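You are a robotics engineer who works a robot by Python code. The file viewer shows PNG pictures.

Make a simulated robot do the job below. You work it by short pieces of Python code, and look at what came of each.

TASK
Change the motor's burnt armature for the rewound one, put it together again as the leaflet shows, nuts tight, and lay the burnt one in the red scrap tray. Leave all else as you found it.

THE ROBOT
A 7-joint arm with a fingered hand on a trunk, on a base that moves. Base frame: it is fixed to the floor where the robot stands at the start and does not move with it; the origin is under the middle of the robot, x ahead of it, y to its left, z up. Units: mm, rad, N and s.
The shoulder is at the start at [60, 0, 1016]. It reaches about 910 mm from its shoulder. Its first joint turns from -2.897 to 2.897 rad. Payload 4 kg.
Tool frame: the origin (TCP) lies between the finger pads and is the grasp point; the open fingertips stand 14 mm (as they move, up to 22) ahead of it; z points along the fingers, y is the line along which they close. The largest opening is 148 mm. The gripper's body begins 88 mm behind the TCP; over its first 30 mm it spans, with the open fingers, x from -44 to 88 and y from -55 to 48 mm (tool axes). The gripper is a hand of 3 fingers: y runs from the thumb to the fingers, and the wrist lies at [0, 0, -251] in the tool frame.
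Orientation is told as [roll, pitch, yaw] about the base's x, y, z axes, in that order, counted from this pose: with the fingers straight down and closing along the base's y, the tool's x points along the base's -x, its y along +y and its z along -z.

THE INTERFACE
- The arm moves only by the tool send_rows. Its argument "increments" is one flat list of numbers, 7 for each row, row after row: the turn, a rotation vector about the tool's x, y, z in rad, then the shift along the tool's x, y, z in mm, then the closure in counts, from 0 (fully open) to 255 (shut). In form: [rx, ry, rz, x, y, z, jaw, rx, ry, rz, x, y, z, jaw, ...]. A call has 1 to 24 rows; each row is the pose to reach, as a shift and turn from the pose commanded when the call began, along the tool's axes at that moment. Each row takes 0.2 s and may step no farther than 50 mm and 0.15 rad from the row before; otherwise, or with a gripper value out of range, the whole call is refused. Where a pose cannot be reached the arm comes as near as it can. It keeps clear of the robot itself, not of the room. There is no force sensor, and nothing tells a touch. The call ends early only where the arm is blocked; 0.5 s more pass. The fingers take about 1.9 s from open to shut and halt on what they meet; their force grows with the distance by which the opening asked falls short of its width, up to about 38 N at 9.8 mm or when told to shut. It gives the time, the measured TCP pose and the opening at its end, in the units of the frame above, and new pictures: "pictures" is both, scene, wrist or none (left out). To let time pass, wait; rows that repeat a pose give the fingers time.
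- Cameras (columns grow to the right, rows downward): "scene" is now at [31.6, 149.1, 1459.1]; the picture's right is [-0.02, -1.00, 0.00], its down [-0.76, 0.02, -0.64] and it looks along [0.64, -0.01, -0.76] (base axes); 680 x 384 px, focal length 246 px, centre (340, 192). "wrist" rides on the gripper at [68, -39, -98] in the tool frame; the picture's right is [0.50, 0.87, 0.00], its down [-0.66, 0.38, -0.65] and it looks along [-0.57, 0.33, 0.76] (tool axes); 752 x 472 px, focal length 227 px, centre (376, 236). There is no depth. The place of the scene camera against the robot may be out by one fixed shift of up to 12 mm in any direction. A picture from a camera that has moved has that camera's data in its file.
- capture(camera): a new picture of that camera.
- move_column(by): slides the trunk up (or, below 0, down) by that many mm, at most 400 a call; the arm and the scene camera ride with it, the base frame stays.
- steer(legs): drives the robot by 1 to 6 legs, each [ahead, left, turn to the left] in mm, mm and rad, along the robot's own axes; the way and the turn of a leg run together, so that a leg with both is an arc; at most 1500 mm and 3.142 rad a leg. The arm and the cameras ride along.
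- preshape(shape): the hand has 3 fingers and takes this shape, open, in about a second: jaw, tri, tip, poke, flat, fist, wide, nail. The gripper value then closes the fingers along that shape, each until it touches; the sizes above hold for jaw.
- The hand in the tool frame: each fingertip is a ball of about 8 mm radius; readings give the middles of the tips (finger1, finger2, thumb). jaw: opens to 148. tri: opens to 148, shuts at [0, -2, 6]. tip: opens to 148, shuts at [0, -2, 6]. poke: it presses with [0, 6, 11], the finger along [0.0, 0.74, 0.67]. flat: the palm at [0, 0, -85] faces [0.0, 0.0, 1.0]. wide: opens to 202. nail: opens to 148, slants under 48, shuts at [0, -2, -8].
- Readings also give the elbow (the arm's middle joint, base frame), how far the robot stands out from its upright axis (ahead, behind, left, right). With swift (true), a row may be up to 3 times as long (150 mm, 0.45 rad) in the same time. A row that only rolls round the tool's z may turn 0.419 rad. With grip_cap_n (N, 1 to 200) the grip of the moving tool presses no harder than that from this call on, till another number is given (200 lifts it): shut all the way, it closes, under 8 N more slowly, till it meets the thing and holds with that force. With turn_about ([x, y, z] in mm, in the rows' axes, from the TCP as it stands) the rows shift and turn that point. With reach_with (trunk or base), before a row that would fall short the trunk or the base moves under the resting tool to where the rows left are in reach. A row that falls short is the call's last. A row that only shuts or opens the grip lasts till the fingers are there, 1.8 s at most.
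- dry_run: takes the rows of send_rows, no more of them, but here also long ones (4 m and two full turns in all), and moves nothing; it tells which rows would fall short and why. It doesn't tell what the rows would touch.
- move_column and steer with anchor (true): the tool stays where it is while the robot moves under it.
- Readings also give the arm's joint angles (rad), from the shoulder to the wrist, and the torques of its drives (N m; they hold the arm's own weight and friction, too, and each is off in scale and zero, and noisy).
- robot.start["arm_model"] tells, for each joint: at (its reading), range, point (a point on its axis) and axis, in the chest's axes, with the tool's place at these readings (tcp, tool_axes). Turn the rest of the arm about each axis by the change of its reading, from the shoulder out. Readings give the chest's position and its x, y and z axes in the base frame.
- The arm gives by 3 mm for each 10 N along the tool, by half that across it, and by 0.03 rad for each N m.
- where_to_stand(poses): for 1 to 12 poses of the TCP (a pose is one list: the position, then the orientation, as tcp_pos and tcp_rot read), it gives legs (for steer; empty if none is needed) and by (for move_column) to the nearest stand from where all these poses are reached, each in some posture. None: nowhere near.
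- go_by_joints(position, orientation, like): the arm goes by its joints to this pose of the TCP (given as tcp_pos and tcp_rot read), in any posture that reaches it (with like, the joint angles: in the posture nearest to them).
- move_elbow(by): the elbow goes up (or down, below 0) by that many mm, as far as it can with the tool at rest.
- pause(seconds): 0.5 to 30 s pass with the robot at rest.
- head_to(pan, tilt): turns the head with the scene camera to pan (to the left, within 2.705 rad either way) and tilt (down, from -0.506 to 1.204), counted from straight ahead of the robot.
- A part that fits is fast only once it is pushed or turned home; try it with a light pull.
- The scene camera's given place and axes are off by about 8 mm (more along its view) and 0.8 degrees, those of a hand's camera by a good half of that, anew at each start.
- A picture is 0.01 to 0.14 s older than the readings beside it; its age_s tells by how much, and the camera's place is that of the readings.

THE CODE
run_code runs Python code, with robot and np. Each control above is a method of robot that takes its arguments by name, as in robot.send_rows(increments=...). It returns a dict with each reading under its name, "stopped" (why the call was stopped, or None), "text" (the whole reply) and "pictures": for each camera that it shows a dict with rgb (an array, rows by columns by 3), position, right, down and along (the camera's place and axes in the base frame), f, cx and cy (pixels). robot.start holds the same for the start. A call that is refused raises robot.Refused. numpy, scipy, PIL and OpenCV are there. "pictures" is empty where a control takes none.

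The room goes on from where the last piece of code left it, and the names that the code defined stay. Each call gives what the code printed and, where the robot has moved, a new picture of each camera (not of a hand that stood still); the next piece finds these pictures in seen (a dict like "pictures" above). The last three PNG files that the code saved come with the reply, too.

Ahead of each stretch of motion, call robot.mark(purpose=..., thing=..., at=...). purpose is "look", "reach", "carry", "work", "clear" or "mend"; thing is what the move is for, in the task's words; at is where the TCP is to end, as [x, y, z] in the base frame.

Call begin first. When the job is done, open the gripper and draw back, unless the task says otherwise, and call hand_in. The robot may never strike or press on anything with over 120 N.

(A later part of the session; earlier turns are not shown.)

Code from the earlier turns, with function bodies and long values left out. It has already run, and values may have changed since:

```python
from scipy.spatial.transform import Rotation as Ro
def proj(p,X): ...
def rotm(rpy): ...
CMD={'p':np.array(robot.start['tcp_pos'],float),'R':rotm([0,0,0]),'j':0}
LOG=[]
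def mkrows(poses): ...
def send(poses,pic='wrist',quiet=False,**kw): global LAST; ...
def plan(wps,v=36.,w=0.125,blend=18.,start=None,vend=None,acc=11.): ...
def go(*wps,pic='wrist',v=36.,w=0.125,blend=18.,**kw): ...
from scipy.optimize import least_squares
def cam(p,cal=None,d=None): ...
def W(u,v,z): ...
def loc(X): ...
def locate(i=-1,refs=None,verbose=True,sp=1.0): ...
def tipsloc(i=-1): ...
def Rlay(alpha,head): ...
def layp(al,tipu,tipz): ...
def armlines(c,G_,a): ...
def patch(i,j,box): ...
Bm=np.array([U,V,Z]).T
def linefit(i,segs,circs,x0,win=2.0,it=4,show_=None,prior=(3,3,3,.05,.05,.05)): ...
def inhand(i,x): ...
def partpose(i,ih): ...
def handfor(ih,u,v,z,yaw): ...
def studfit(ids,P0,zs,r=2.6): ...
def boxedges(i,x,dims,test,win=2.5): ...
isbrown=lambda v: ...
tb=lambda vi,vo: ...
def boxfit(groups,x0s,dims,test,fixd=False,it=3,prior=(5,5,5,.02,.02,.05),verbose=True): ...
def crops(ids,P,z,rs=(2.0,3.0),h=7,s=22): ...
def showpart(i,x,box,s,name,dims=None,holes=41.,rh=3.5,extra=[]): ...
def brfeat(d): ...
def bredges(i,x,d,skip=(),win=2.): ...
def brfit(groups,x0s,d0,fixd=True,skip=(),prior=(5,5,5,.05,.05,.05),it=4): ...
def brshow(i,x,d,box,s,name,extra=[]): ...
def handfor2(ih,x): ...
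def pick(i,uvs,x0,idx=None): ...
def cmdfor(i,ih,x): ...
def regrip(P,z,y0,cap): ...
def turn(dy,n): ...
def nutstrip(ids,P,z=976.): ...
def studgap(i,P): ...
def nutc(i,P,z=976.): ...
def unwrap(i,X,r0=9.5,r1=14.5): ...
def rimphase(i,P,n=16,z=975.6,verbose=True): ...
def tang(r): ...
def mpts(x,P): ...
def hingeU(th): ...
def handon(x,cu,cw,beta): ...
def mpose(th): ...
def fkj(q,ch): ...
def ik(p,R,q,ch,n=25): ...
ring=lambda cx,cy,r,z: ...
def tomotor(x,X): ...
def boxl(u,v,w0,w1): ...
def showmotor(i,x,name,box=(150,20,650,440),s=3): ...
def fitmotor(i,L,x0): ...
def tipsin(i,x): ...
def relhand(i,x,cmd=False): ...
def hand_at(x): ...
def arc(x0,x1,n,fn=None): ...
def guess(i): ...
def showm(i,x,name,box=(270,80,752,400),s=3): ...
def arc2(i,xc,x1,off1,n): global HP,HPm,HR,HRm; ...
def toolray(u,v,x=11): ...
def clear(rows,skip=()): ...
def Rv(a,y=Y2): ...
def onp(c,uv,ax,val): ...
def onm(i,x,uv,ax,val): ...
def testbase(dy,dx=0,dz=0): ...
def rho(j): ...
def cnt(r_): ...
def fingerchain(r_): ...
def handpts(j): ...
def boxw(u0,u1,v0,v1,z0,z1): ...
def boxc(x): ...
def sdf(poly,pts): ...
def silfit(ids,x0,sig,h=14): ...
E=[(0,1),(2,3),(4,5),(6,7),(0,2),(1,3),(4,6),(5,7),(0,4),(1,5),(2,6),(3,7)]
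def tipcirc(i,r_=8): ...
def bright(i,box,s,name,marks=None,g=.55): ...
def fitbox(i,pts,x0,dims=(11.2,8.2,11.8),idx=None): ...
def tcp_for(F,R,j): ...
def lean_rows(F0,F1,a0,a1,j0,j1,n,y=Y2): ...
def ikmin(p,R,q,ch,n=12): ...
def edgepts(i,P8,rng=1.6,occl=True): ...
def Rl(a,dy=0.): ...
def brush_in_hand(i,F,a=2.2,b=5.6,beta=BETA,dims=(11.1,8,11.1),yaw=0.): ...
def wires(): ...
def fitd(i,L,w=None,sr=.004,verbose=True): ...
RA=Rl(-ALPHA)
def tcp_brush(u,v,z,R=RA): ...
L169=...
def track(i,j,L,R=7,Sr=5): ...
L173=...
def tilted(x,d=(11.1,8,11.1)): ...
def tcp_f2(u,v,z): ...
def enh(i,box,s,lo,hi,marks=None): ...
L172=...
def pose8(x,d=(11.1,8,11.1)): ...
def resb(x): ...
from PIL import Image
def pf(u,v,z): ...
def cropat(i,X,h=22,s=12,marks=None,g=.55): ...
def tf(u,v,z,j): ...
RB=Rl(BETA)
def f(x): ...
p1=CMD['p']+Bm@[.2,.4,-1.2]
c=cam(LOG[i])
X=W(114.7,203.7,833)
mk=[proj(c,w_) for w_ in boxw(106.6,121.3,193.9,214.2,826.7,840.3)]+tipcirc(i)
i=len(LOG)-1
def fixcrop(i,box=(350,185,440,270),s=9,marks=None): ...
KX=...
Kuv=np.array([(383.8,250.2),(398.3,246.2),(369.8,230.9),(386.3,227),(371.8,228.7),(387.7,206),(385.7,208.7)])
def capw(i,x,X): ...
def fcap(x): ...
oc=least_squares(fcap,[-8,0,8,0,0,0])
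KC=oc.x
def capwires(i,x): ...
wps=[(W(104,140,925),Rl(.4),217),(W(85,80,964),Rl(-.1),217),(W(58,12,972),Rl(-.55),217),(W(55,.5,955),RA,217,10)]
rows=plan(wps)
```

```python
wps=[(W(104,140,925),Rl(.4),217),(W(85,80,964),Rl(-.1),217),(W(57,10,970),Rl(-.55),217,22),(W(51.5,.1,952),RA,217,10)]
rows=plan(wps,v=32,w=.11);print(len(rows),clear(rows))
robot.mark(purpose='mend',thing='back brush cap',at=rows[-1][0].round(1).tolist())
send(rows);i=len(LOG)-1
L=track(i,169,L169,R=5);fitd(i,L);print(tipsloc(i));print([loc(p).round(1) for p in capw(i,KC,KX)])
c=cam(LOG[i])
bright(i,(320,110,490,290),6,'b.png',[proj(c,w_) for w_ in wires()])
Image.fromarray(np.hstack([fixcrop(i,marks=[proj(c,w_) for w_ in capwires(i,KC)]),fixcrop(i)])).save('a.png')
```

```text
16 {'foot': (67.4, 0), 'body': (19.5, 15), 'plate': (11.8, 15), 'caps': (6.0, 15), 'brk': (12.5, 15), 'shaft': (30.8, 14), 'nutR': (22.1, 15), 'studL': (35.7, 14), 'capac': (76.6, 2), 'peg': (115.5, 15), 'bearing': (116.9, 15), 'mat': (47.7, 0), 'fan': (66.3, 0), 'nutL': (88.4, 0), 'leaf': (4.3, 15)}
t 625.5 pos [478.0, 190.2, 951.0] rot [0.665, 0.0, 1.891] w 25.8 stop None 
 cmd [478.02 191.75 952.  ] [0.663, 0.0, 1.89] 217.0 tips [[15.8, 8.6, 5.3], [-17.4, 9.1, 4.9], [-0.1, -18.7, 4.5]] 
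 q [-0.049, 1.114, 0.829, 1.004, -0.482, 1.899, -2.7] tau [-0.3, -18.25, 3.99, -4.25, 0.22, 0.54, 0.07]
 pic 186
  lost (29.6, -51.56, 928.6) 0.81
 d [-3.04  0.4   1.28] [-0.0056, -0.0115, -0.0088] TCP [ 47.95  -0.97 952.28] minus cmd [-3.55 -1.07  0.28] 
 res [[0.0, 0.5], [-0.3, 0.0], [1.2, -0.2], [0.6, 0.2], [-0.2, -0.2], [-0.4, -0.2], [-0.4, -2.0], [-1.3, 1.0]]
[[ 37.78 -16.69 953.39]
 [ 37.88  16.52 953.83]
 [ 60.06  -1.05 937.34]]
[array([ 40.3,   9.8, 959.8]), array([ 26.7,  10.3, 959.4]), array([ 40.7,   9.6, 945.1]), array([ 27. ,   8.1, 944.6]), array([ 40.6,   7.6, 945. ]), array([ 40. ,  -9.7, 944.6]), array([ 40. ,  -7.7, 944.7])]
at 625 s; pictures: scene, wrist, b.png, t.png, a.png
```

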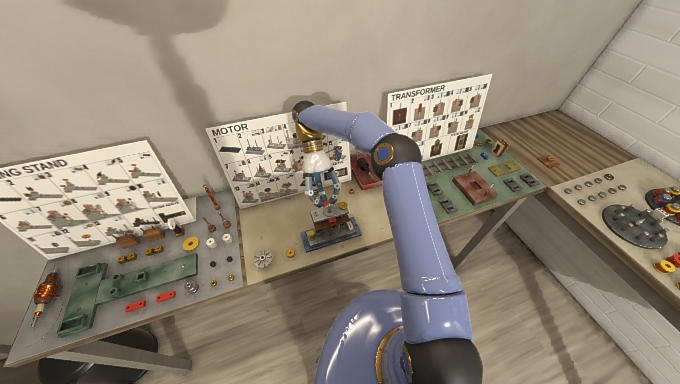

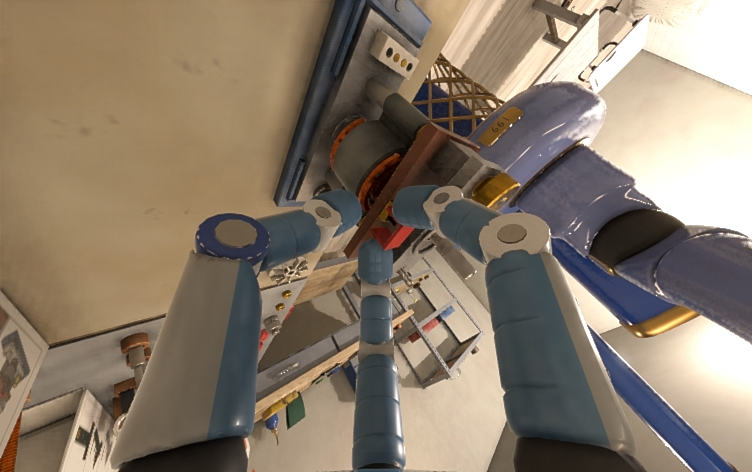

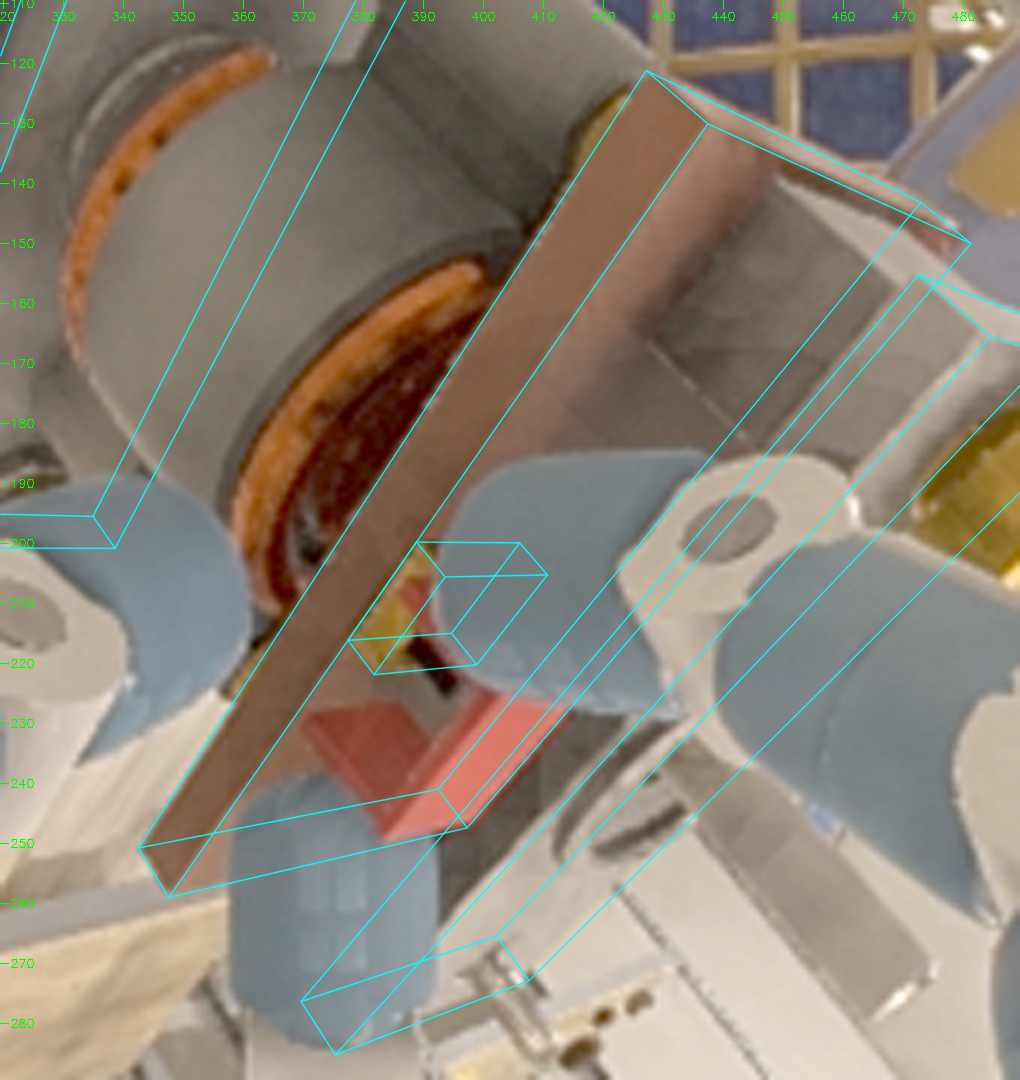

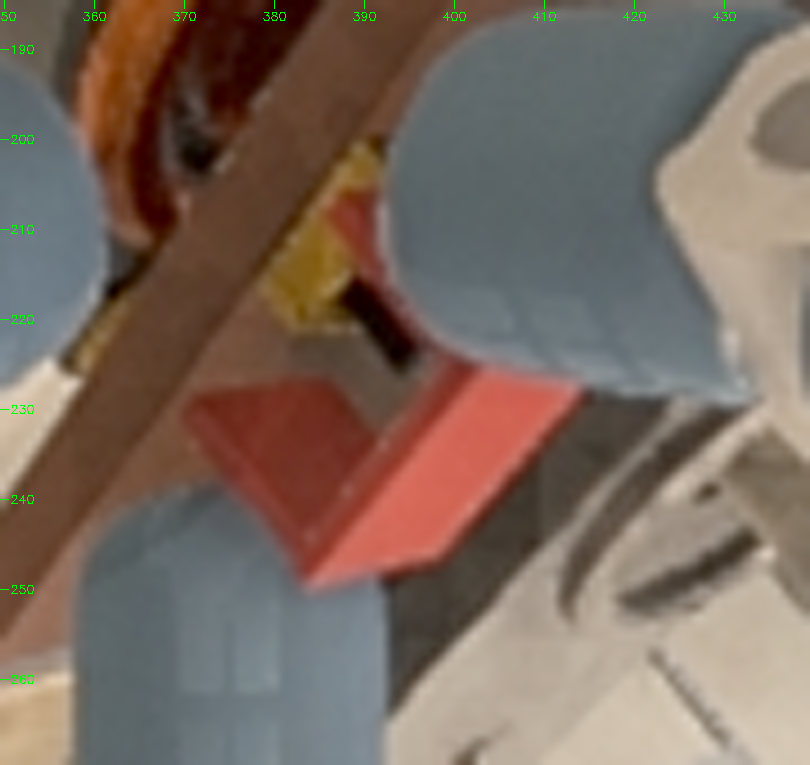

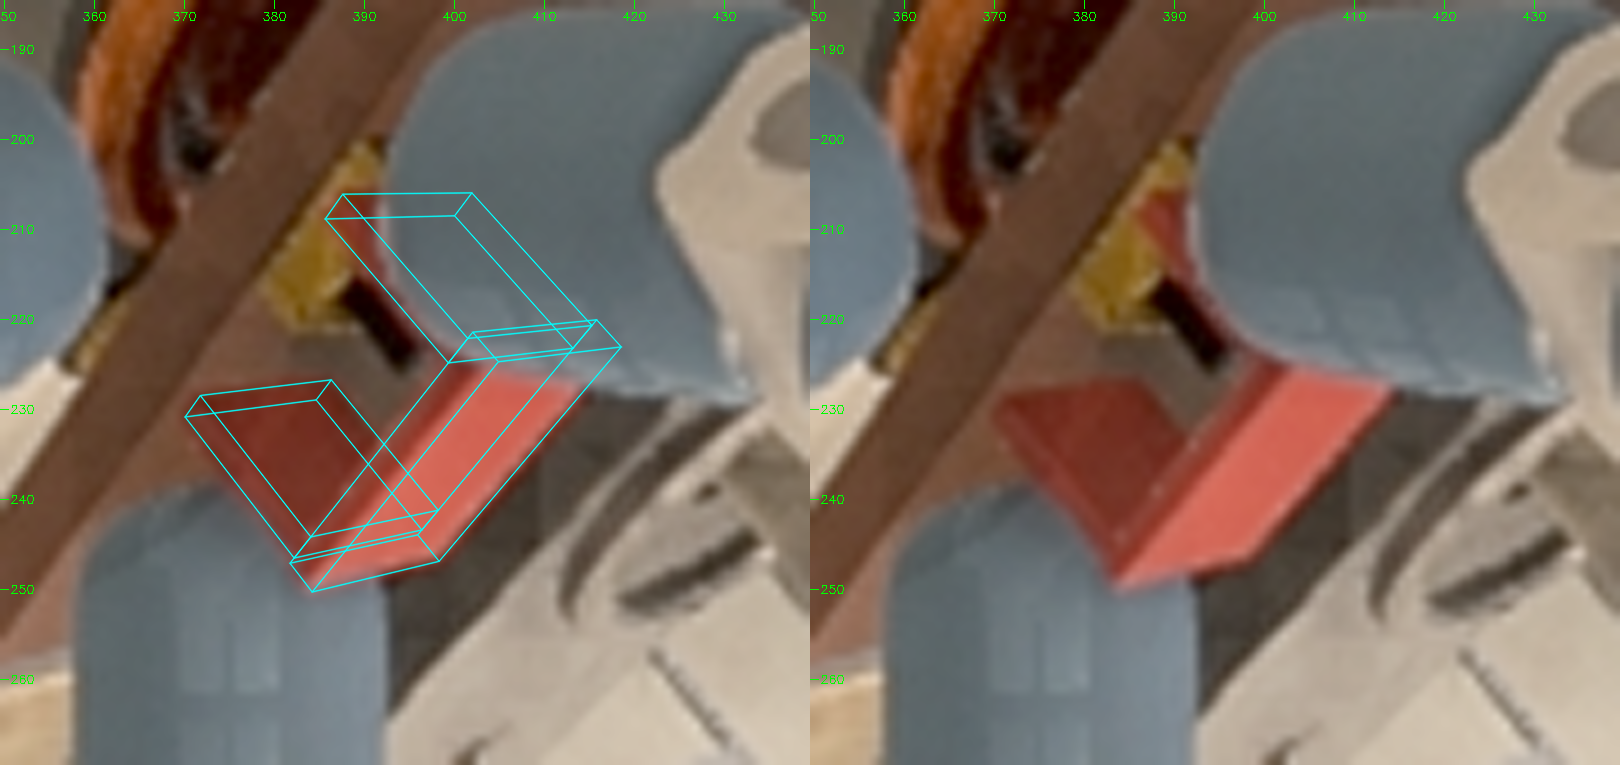

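```python
p0=CMD['p'].copy();p1=p0+Bm@[3.2,0,-6.9]
robot.mark(purpose='mend',thing='back brush cap',at=p1.round(1).tolist())
send([(p0+Bm@[1.8,0,-1.2],RA,217),(p0+Bm@[3.2,0,-3.4],RA,217),(p0+Bm@[3.2,0,-5.8],RA,217),(p1,RA,217)]);i=len(LOG)-1
L=track(i,169,L169,R=5);fitd(i,L);print(tipsloc(i));print([loc(p).round(1) for p in capw(i,KC,KX)])
c=cam(LOG[i])
bright(i,(320,110,490,290),6,'b.png',[proj(c,w_) for w_ in wires()])
Image.fromarray(np.hstack([fixcrop(i,(360,195,420,260),13,marks=[proj(c,w_) for w_ in capwires(i,KC)+boxw(12.8,29.6,-6.85,6.85,936.5,941.5)]),fixcrop(i,(360,195,420,260),13)])).save('a.png')
```

```text
t 626.5 pos [480.7, 192.5, 944.1] rot [0.663, 0.001, 1.89] w 25.8 stop None 
 cmd [481.06 192.76 945.1 ] [0.663, 0.0, 1.89] 217 tips [[15.8, 8.6, 5.3], [-17.4, 9.1, 4.9], [-0.1, -18.7, 4.5]] 
 q [-0.059, 1.134, 0.822, 0.977, -0.49, 1.901, -2.709] tau [-0.03, -18.12, 3.87, -4.47, 0.16, 0.58, 0.05]
 pic 187
  lost (29.6, -51.56, 928.6) 0.68
  lost (-29.6, -51.56, 936.5) 0.73
  lost (29.6, 51.56, 936.5) 0.73
  lost (26, 75.5, 847) 0.73
 d [-1.79 -0.65  1.82] [-0.0017, -0.0035, 0.0008] TCP [ 52.49  -0.68 945.92] minus cmd [-2.21 -0.78  0.82] 
 res [[-0.6, 0.2], [1.0, -0.4], [0.5, 0.8], [-0.5, -1.5], [-0.8, 0.4]]
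[[ 42.46 -16.49 947.04]
 [ 42.28  16.71 947.57]
 [ 64.51  -0.61 930.9 ]]
[array([ 44.8,  10. , 953.5]), array([ 31.2,  10.4, 953.2]), array([ 45.1,   9.9, 938.8]), array([ 31.4,   8.3, 938.4]), array([ 45. ,   7.9, 938.7]), array([ 44.5,  -9.4, 938.3]), array([ 44.6,  -7.4, 938.3])]
at 627 s; pictures: scene, wrist, b.png, t.png, a.png
```

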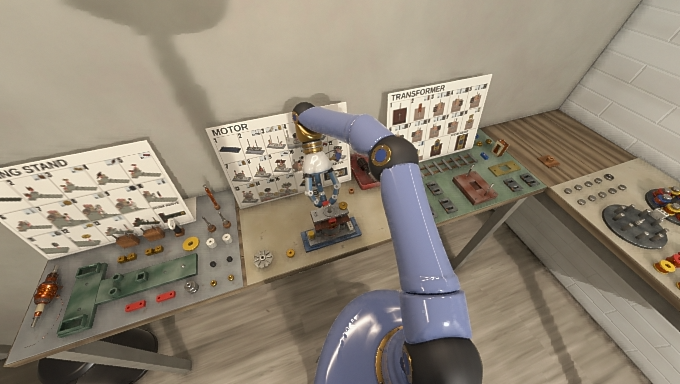

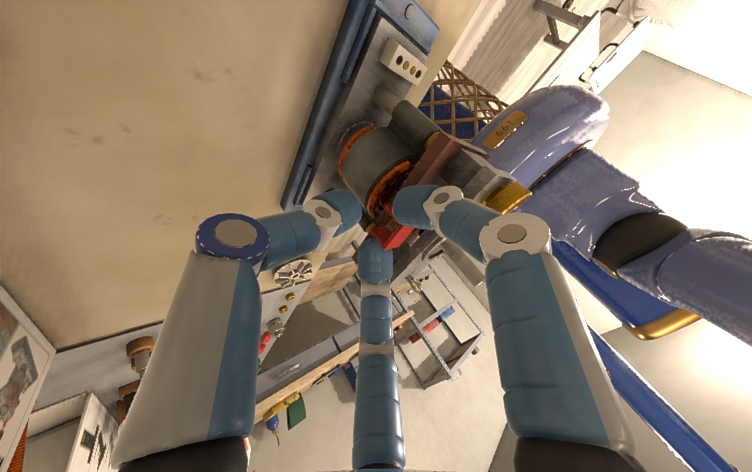

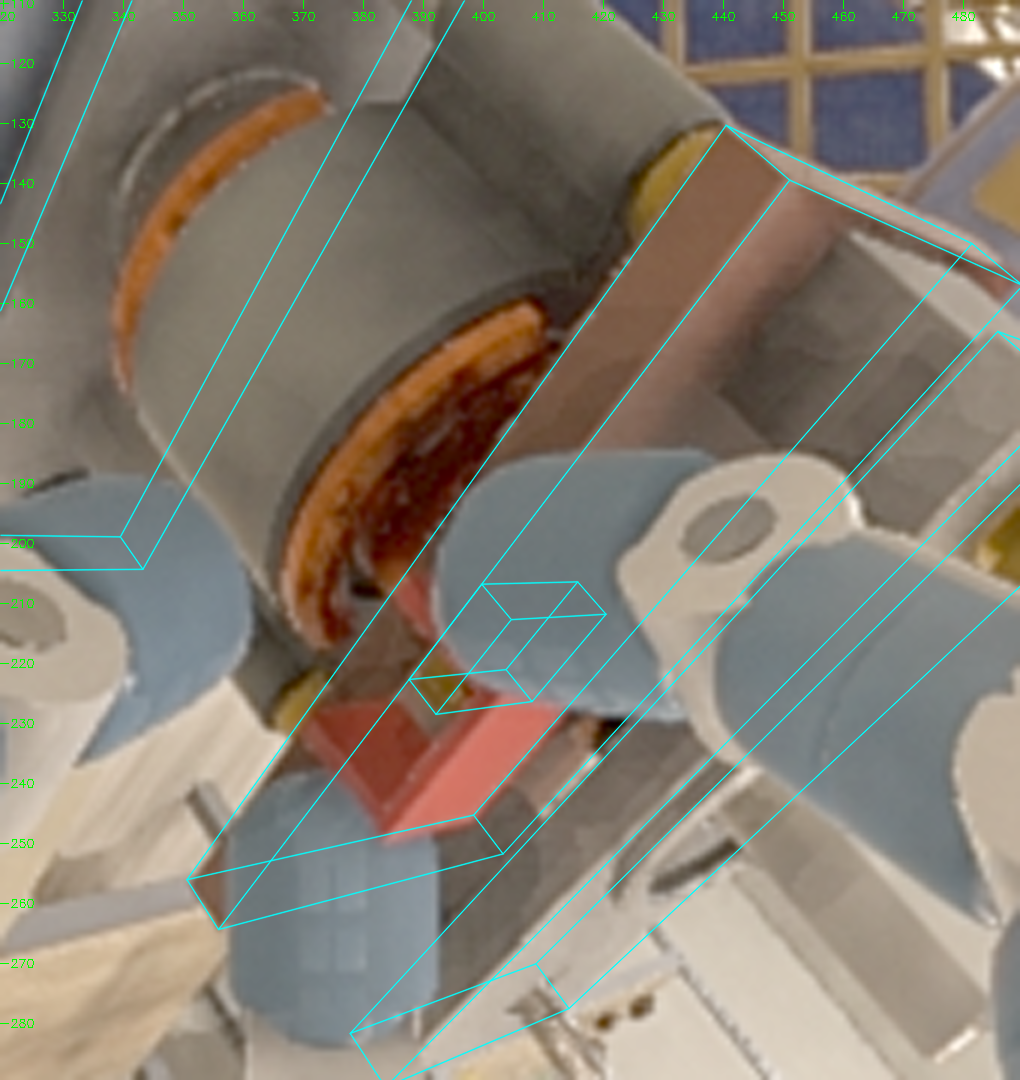

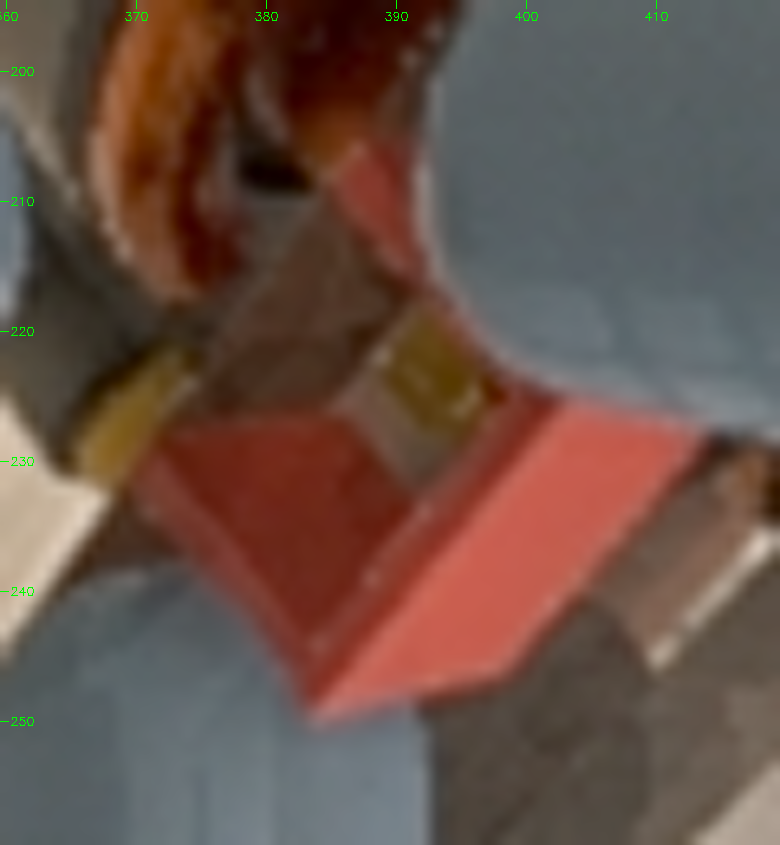

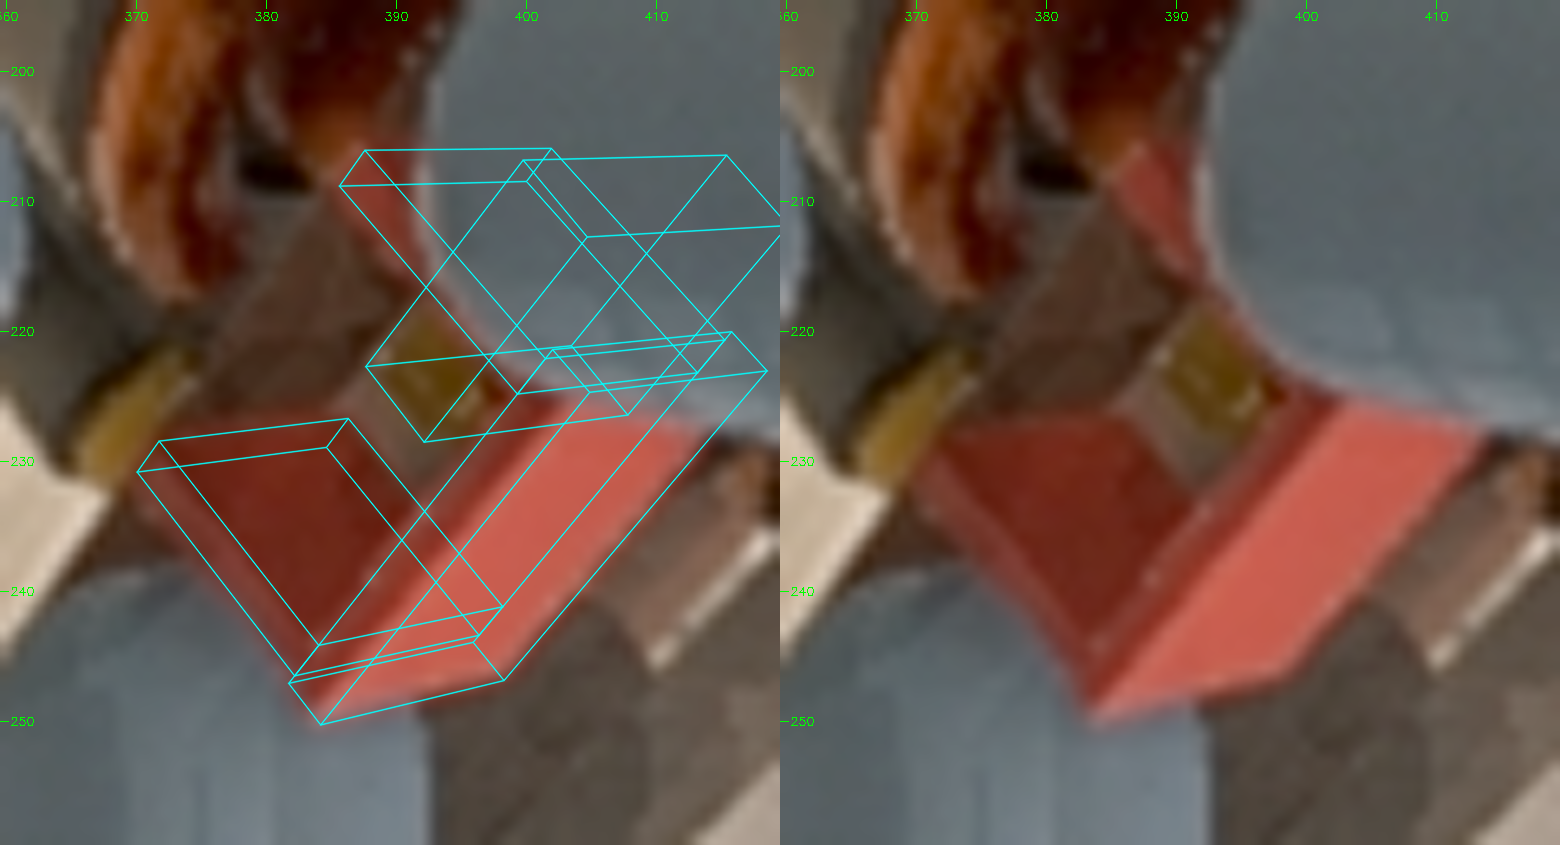

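```python
p0=CMD['p'].copy()
robot.mark(purpose='mend',thing='back brush cap',at=(p0+Bm@[-12,-.3,-.7]).round(1).tolist())
send([(p0+Bm@[-u_,-.3,-.7],RA,217) for u_ in(1,2.6,4.6,7,9.4,11.2,12)]);i=len(LOG)-1
L=track(i,172,L172,R=5);fitd(i,L);print(tipsloc(i));print([loc(p).round(1) for p in capw(i,KC,KX)])
c=cam(LOG[i])
bright(i,(320,110,490,290),6,'b.png',[proj(c,w_) for w_ in wires()])
Image.fromarray(np.hstack([fixcrop(i,(360,195,420,260),13,marks=[proj(c,w_) for w_ in capwires(i,KC)+boxw(12.8,29.6,-6.85,6.85,936.5,941.5)]),fixcrop(i,(360,195,420,260),13)])).save('a.png')
```

```text
t 628.1 pos [468.1, 189.1, 942.8] rot [0.661, 0.0, 1.89] w 25.7 stop None 
 cmd [469.76 188.71 944.4 ] [0.663, 0.0, 1.89] 217 tips [[16.3, 8.4, 4.8], [-15.6, 8.2, 4.9], [-0.1, -18.7, 4.5]] 
 q [-0.026, 1.1, 0.831, 1.072, -0.476, 1.854, -2.686] tau [0.01, -18.0, 4.1, -4.53, 0.23, 0.62, 0.02]
 pic 188
  lost (29.6, -51.56, 928.6) 0.79
  lost (29.6, -6.85, 936.5) 0.16
  lost (29.6, 6.85, 936.5) 0.4
  lost (29.6, 6.85, 941.5) 0.61
 d [ 0.22 -1.56  1.5 ] [-0.0059, 0.0076, -0.0037] TCP [ 41.47  -0.87 944.3 ] minus cmd [-1.23 -0.67 -0.1 ] 
 res [[-0.9, 0.9], [0.5, 0.9], [-0.1, -0.9], [-0.4, 0.0], [0.3, -0.6], [0.6, -0.4]]
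[[ 31.84 -17.13 945.84]
 [ 32.05  14.77 945.45]
 [ 53.35  -0.9  929.18]]
[array([ 33.9,   9.9, 951.9]), array([ 20.3,  10.3, 951.7]), array([ 34. ,   9.7, 937.2]), array([ 20.4,   8.1, 937. ]), array([ 34. ,   7.7, 937.2]), array([ 33.4,  -9.6, 936.8]), array([ 33.5,  -7.6, 936.8])]
at 628 s; pictures: scene, wrist, b.png, t.png, a.png
```

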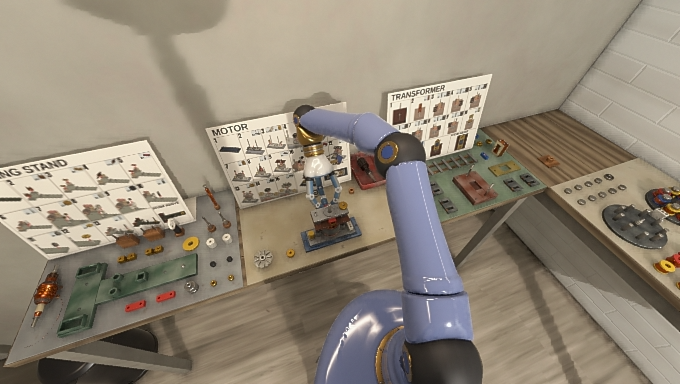

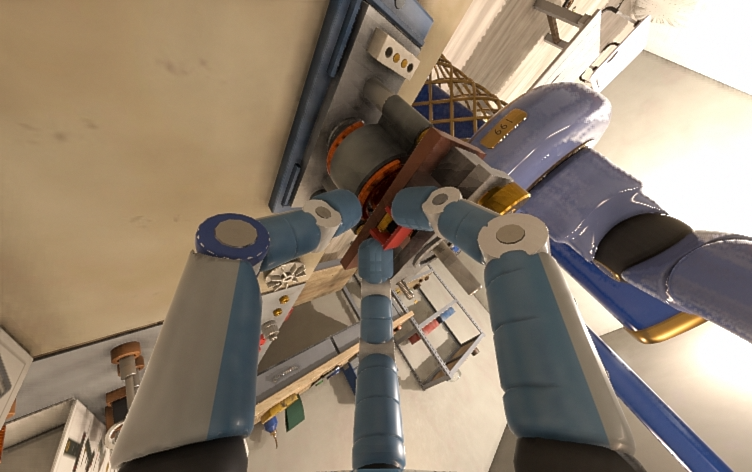

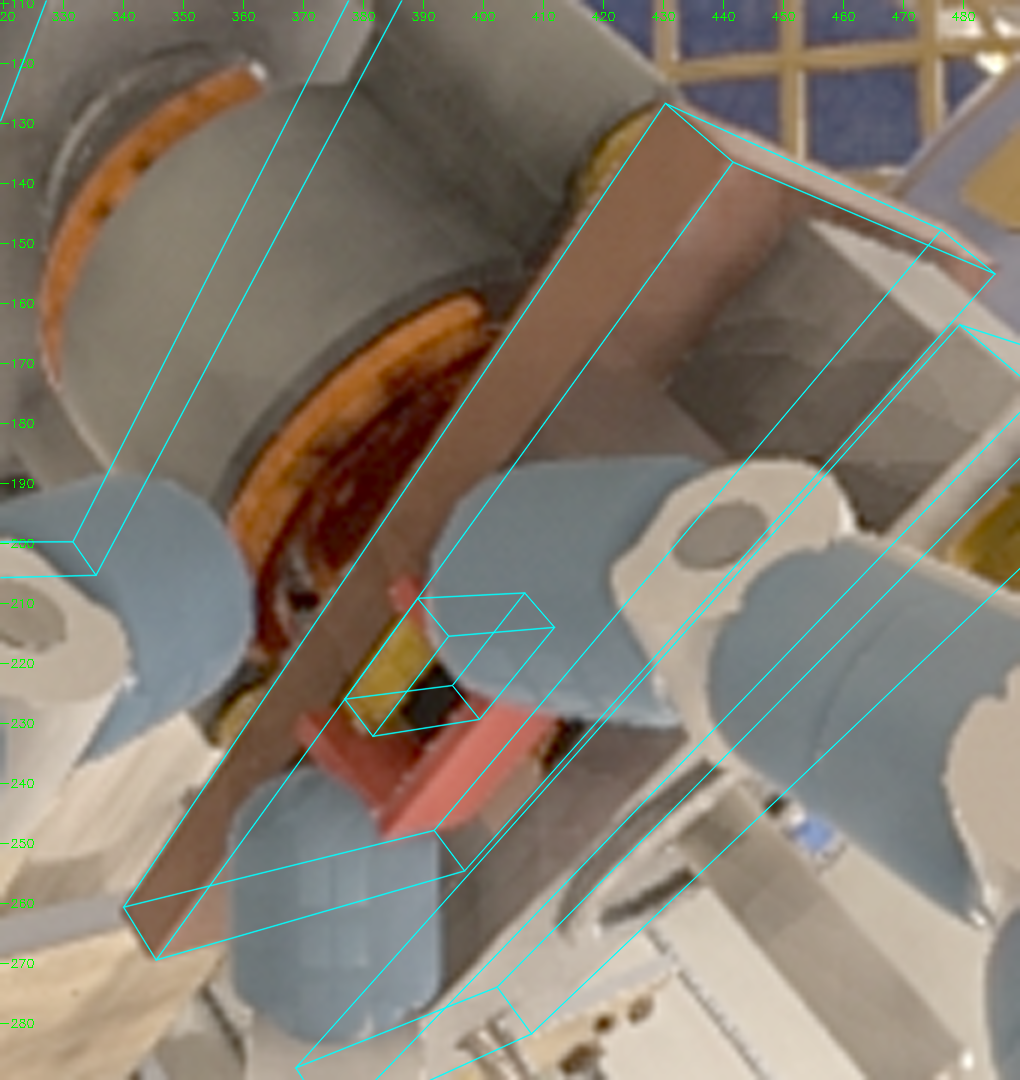

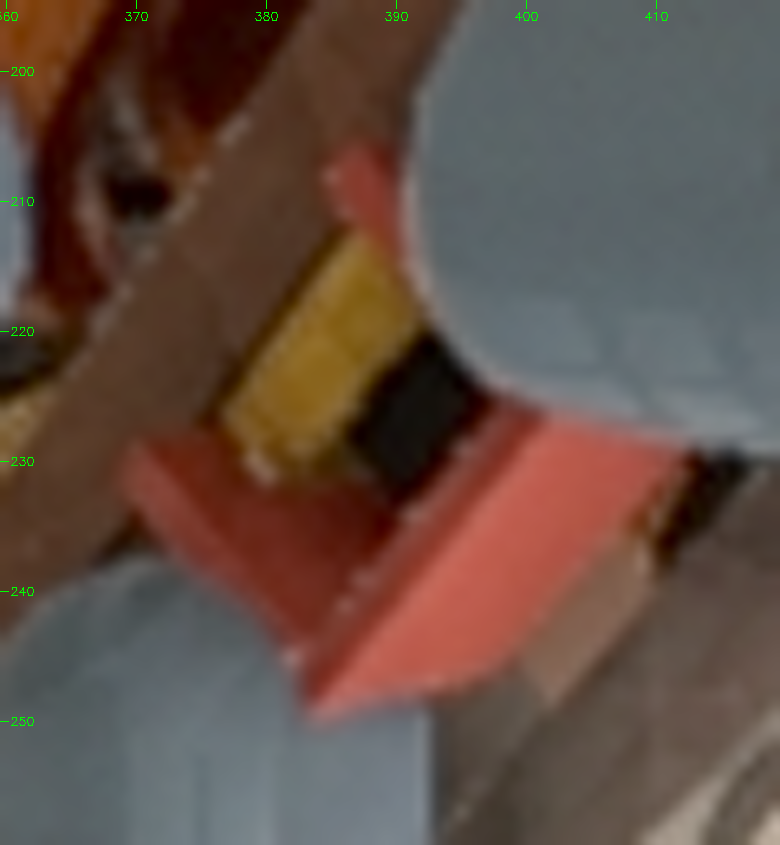

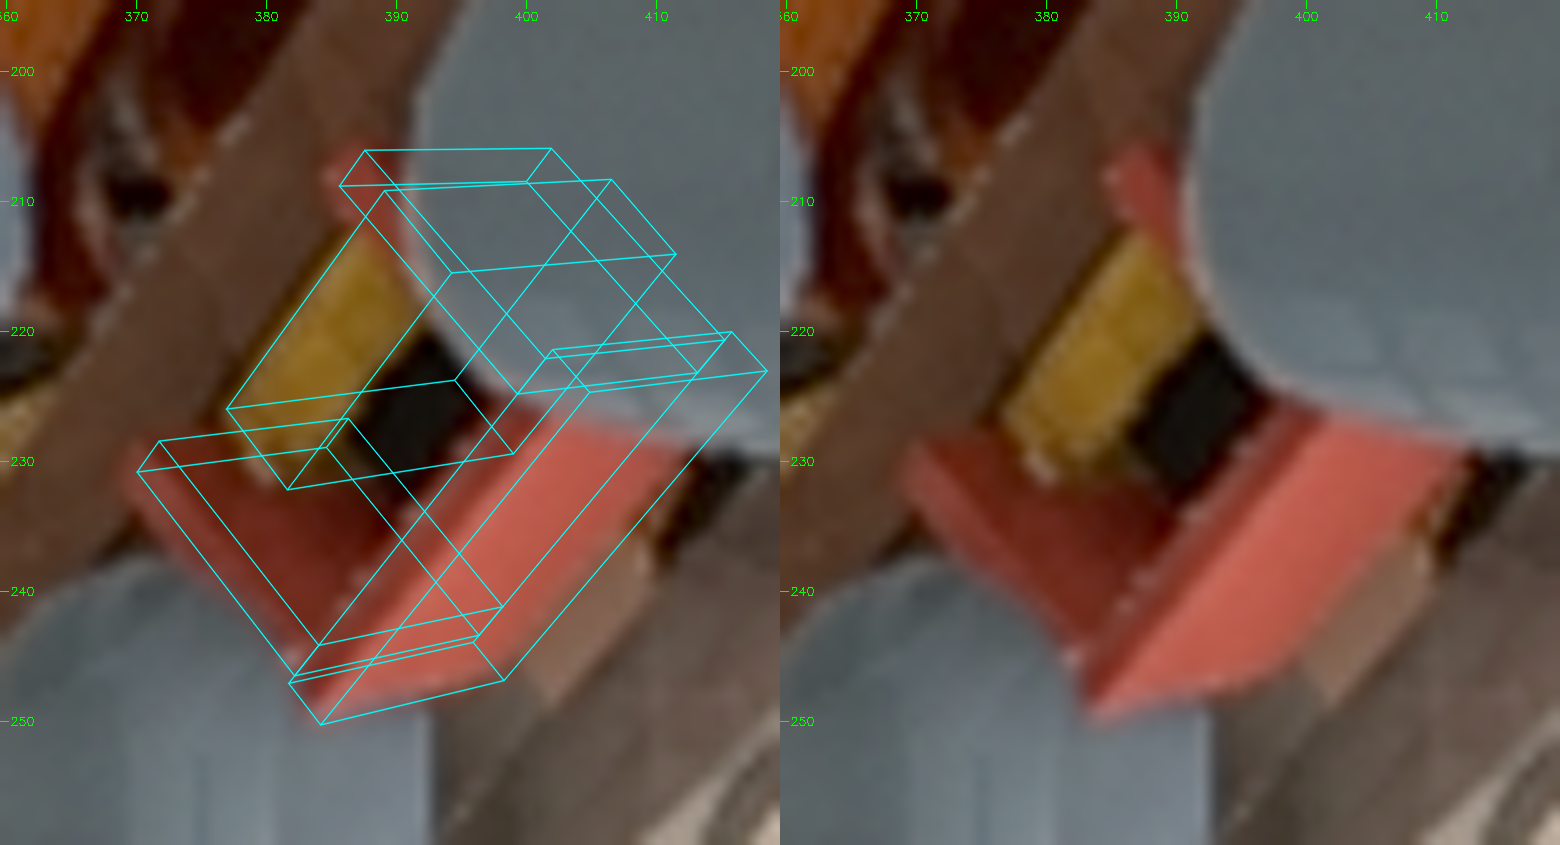

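```python
p0=CMD['p'].copy()
robot.mark(purpose='mend',thing='back brush cap',at=(p0+Bm@[-5.8,0,.3]).round(1).tolist())
send([(p0+Bm@[-u_,0,.3],RA,217) for u_ in(1.2,3,4.8,5.8)]);i=len(LOG)-1
L=track(i,172,L172,R=5);fitd(i,L);print(tipsloc(i));print([loc(p).round(1) for p in capw(i,KC,KX)])
c=cam(LOG[i])
bright(i,(320,110,490,290),6,'b.png',[proj(c,w_) for w_ in wires()])
Image.fromarray(np.hstack([fixcrop(i,(360,195,420,260),13,marks=[proj(c,w_) for w_ in capwires(i,KC)+boxw(12.8,29.6,-6.85,6.85,936.5,941.5)]),fixcrop(i,(360,195,420,260),13)])).save('a.png')
```

```text
t 629.4 pos [463.3, 187.1, 944.4] rot [0.664, 0.0, 1.891] w 23.9 stop None 
 cmd [464.25 186.89 944.7 ] [0.663, 0.0, 1.89] 217 tips [[14.1, 7.2, 4.2], [-14.7, 8.3, 3.6], [0.0, -17.1, 4.7]] 
 q [-0.014, 1.084, 0.836, 1.11, -0.471, 1.838, -2.679] tau [0.68, -17.68, 3.98, -4.0, 0.08, 0.66, 0.0]
 pic 189
  lost (29.6, -51.56, 928.6) 0.82
  lost (29.6, -6.85, 936.5) 0.54
  lost (29.6, 6.85, 936.5) 0.55
  lost (29.6, 6.85, 941.5) 0.57
 d [ 0.05 -1.33  1.18] [-0.0071, 0.0102, -0.006] TCP [ 36.11  -1.04 945.58] minus cmd [-0.79 -0.84  0.88] 
 res [[-0.5, 1.3], [0.9, 1.0], [-0.3, -0.5], [-0.6, -0.3], [-0.1, -0.6], [0.6, -0.9]]
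[[ 27.8  -15.09 946.89]
 [ 27.45  13.72 947.84]
 [ 46.54  -1.19 931.23]]
[array([ 28.6,   9.7, 953.2]), array([ 15. ,  10.2, 953.1]), array([ 28.7,   9.5, 938.5]), array([ 15. ,   8. , 938.4]), array([ 28.6,   7.5, 938.5]), array([ 28. ,  -9.8, 938.1]), array([ 28.1,  -7.8, 938.2])]
at 629 s; pictures: scene, wrist, b.png, t.png, a.png
```

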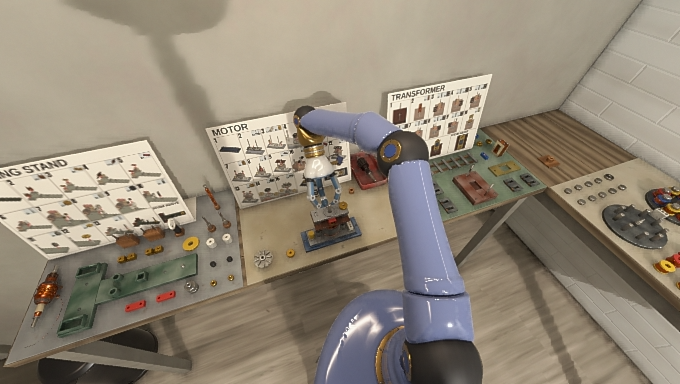

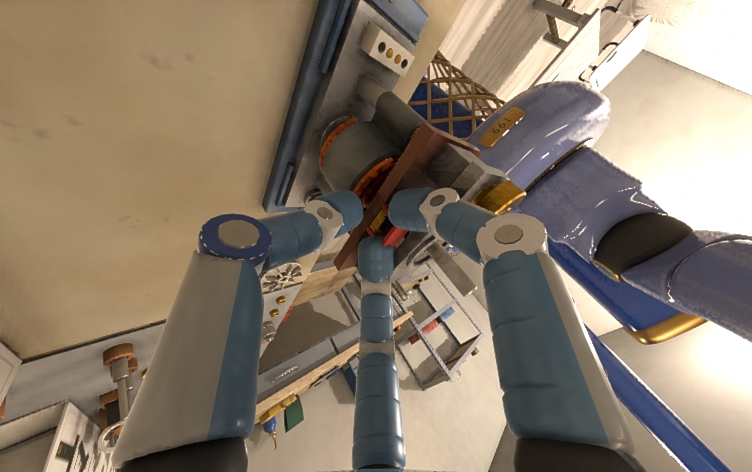

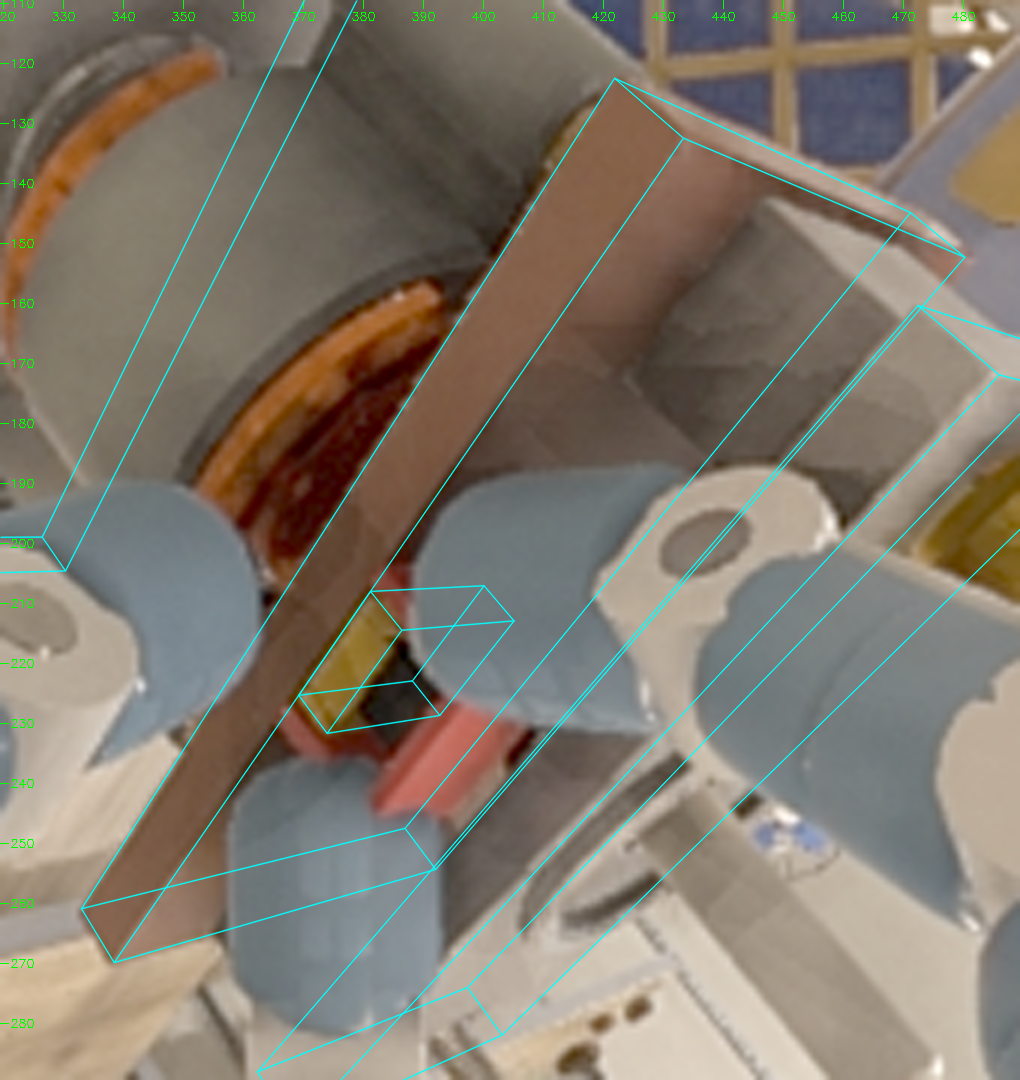

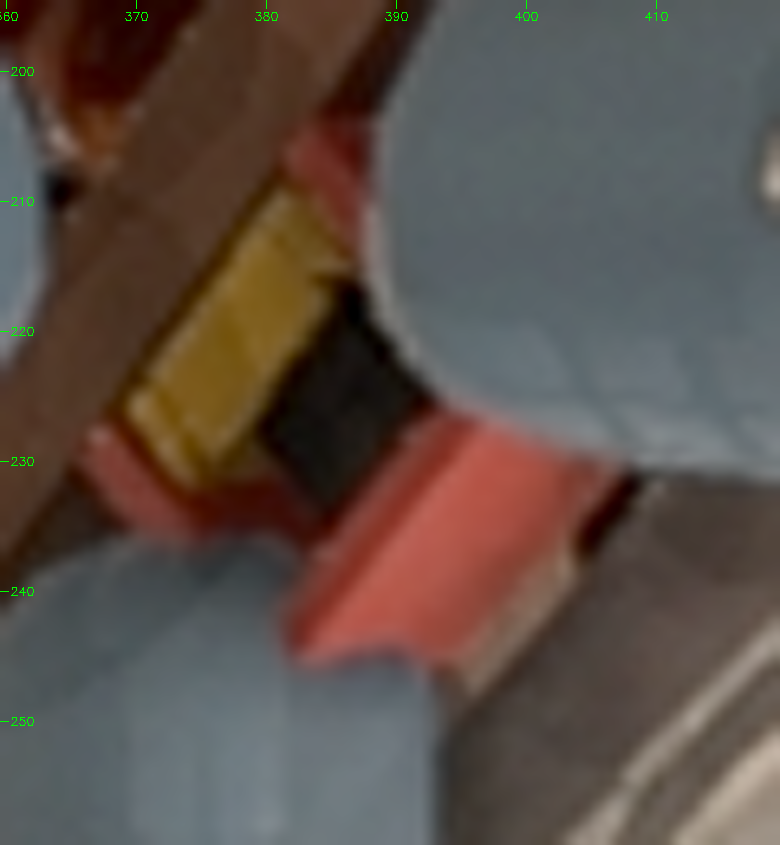

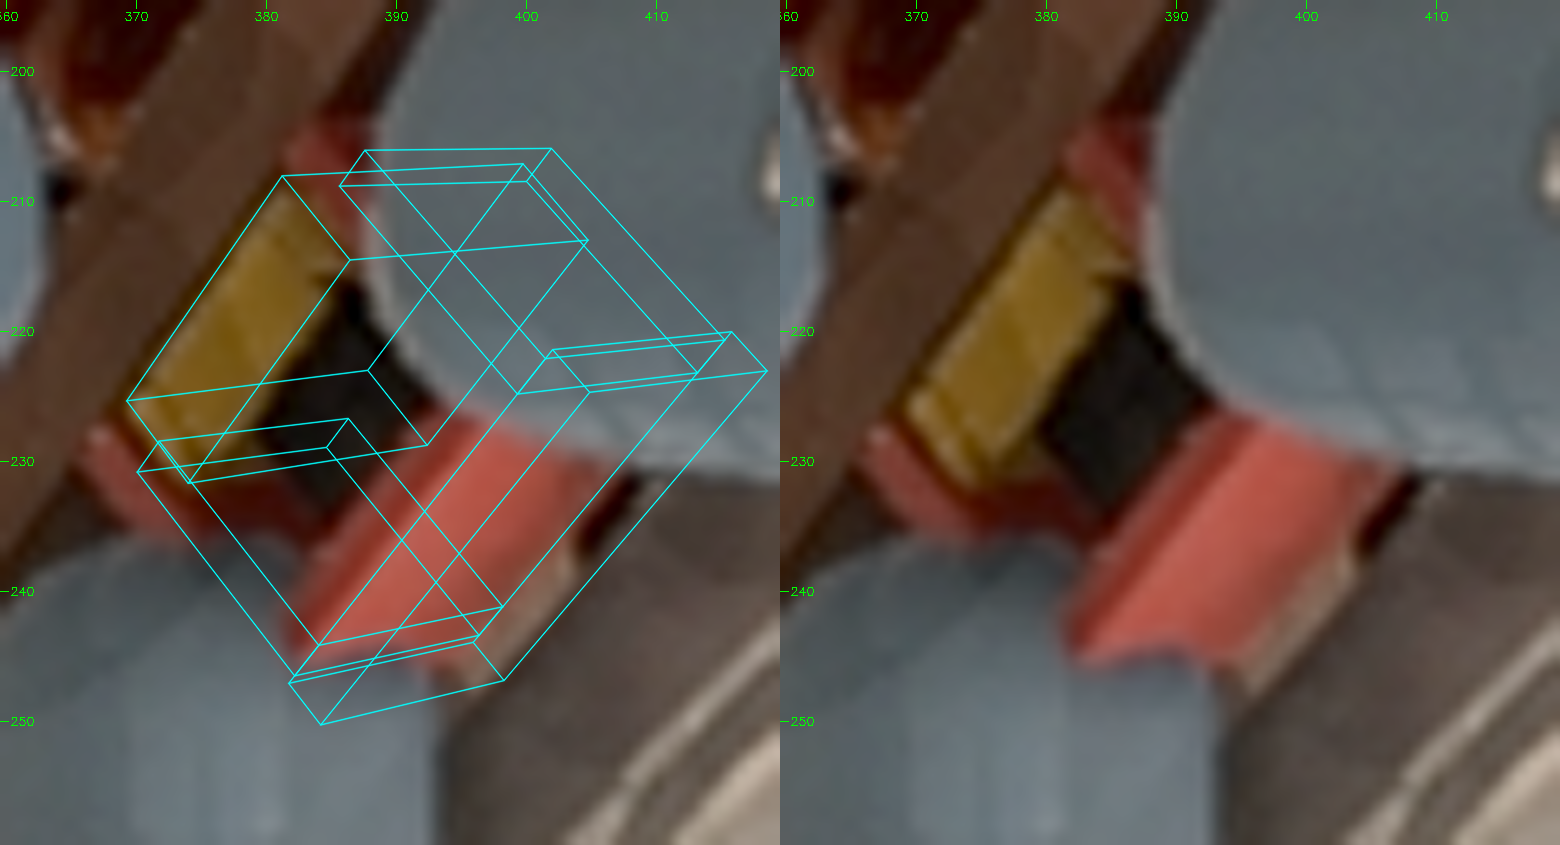

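```python
p0=CMD['p'].copy()
robot.mark(purpose='mend',thing='back brush cap',at=W(48,-1,962).round(1).tolist())
rows=[(p0+Bm@[.8,0,-.3],RA,217),(p0+Bm@[2.1,0,-1.1],RA,207),(p0+Bm@[3.4,0,-1.6],RA,199),(p0+Bm@[4.4,0,-1.6],RA,197),(p0+Bm@[7,0,0],RA,197),(p0+Bm@[9.5,0,6],RA,197),(W(48,-1,959),RA,197),(W(48,-1,962),RA,197)]
send(rows,grip_cap_n=2.5);i=len(LOG)-1
L=track(i,173,L173,R=5);fitd(i,L);print(tipsloc(i))
def capseat(du=0,dv=0,dz=0):
    o_=[]
    for b in[(-13.6,0,-10.15,10.15,-2.4,0),(-13.6,0,7.65,9.65,-14.7,-2.4),(-13.6,0,-9.65,-7.65,-14.7,-2.4)]:
        P8=np.array([W(28+du+b[a],dv+b[2+c_],951.2+dz+b[4+h]) for a in(0,1) for c_ in(0,1) for h in(0,1)]);o_+=[P8[list(e)] for e in E]
    return o_
c=cam(LOG[i]);X=W(23,0,944)
mk=[proj(c,w_) for w_ in capseat()+boxw(12.8,29.6,-6.85,6.85,936.5,941.5)]
Image.fromarray(np.hstack([cropat(i,X,h=30,s=13,marks=mk,g=.6),cropat(i,X,h=30,s=13,g=.6)])).save('a.png')
```

```text
t 631.5 pos [474.2, 190.2, 961.1] rot [0.662, 0.0, 1.889] w 33.6 stop None 
 cmd [475.04 189.61 962.  ] [0.663, 0.0, 1.89] 197 tips [[21.0, 11.3, 6.0], [-21.1, 12.0, 6.0], [0.0, -25.1, 5.8]] 
 q [-0.044, 1.093, 0.833, 1.014, -0.471, 1.906, -2.697] tau [-0.36, -17.69, 3.96, -4.74, 0.22, 0.68, -0.02]
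 pic 190
  lost (29.6, -51.56, 928.6) 0.61
  lost (29.6, -51.56, 936.5) 0.63
  lost (-29.6, -51.56, 936.5) 0.68
  lost (29.6, -6.85, 936.5) 0.81
  lost (29.6, -6.85, 941.5) 0.6
  lost (12.4, -6.85, 941.5) 0.26
  lost (29.6, 6.85, 936.5) 0.6
  lost (29.6, 6.85, 941.5) 0.72
 d [-3.28 -0.26  1.16] [0.0001, 0.0003, -0.0003] TCP [ 44.11  -0.44 962.26] minus cmd [-3.89  0.56  0.26] 
 res [[0.2, 0.3], [-0.2, -0.3]]
[[ 31.48 -21.43 964.47]
 [ 30.98  20.67 964.91]
 [ 60.33  -0.46 942.25]]
at 632 s; pictures: scene, wrist, t.png, a.png
```

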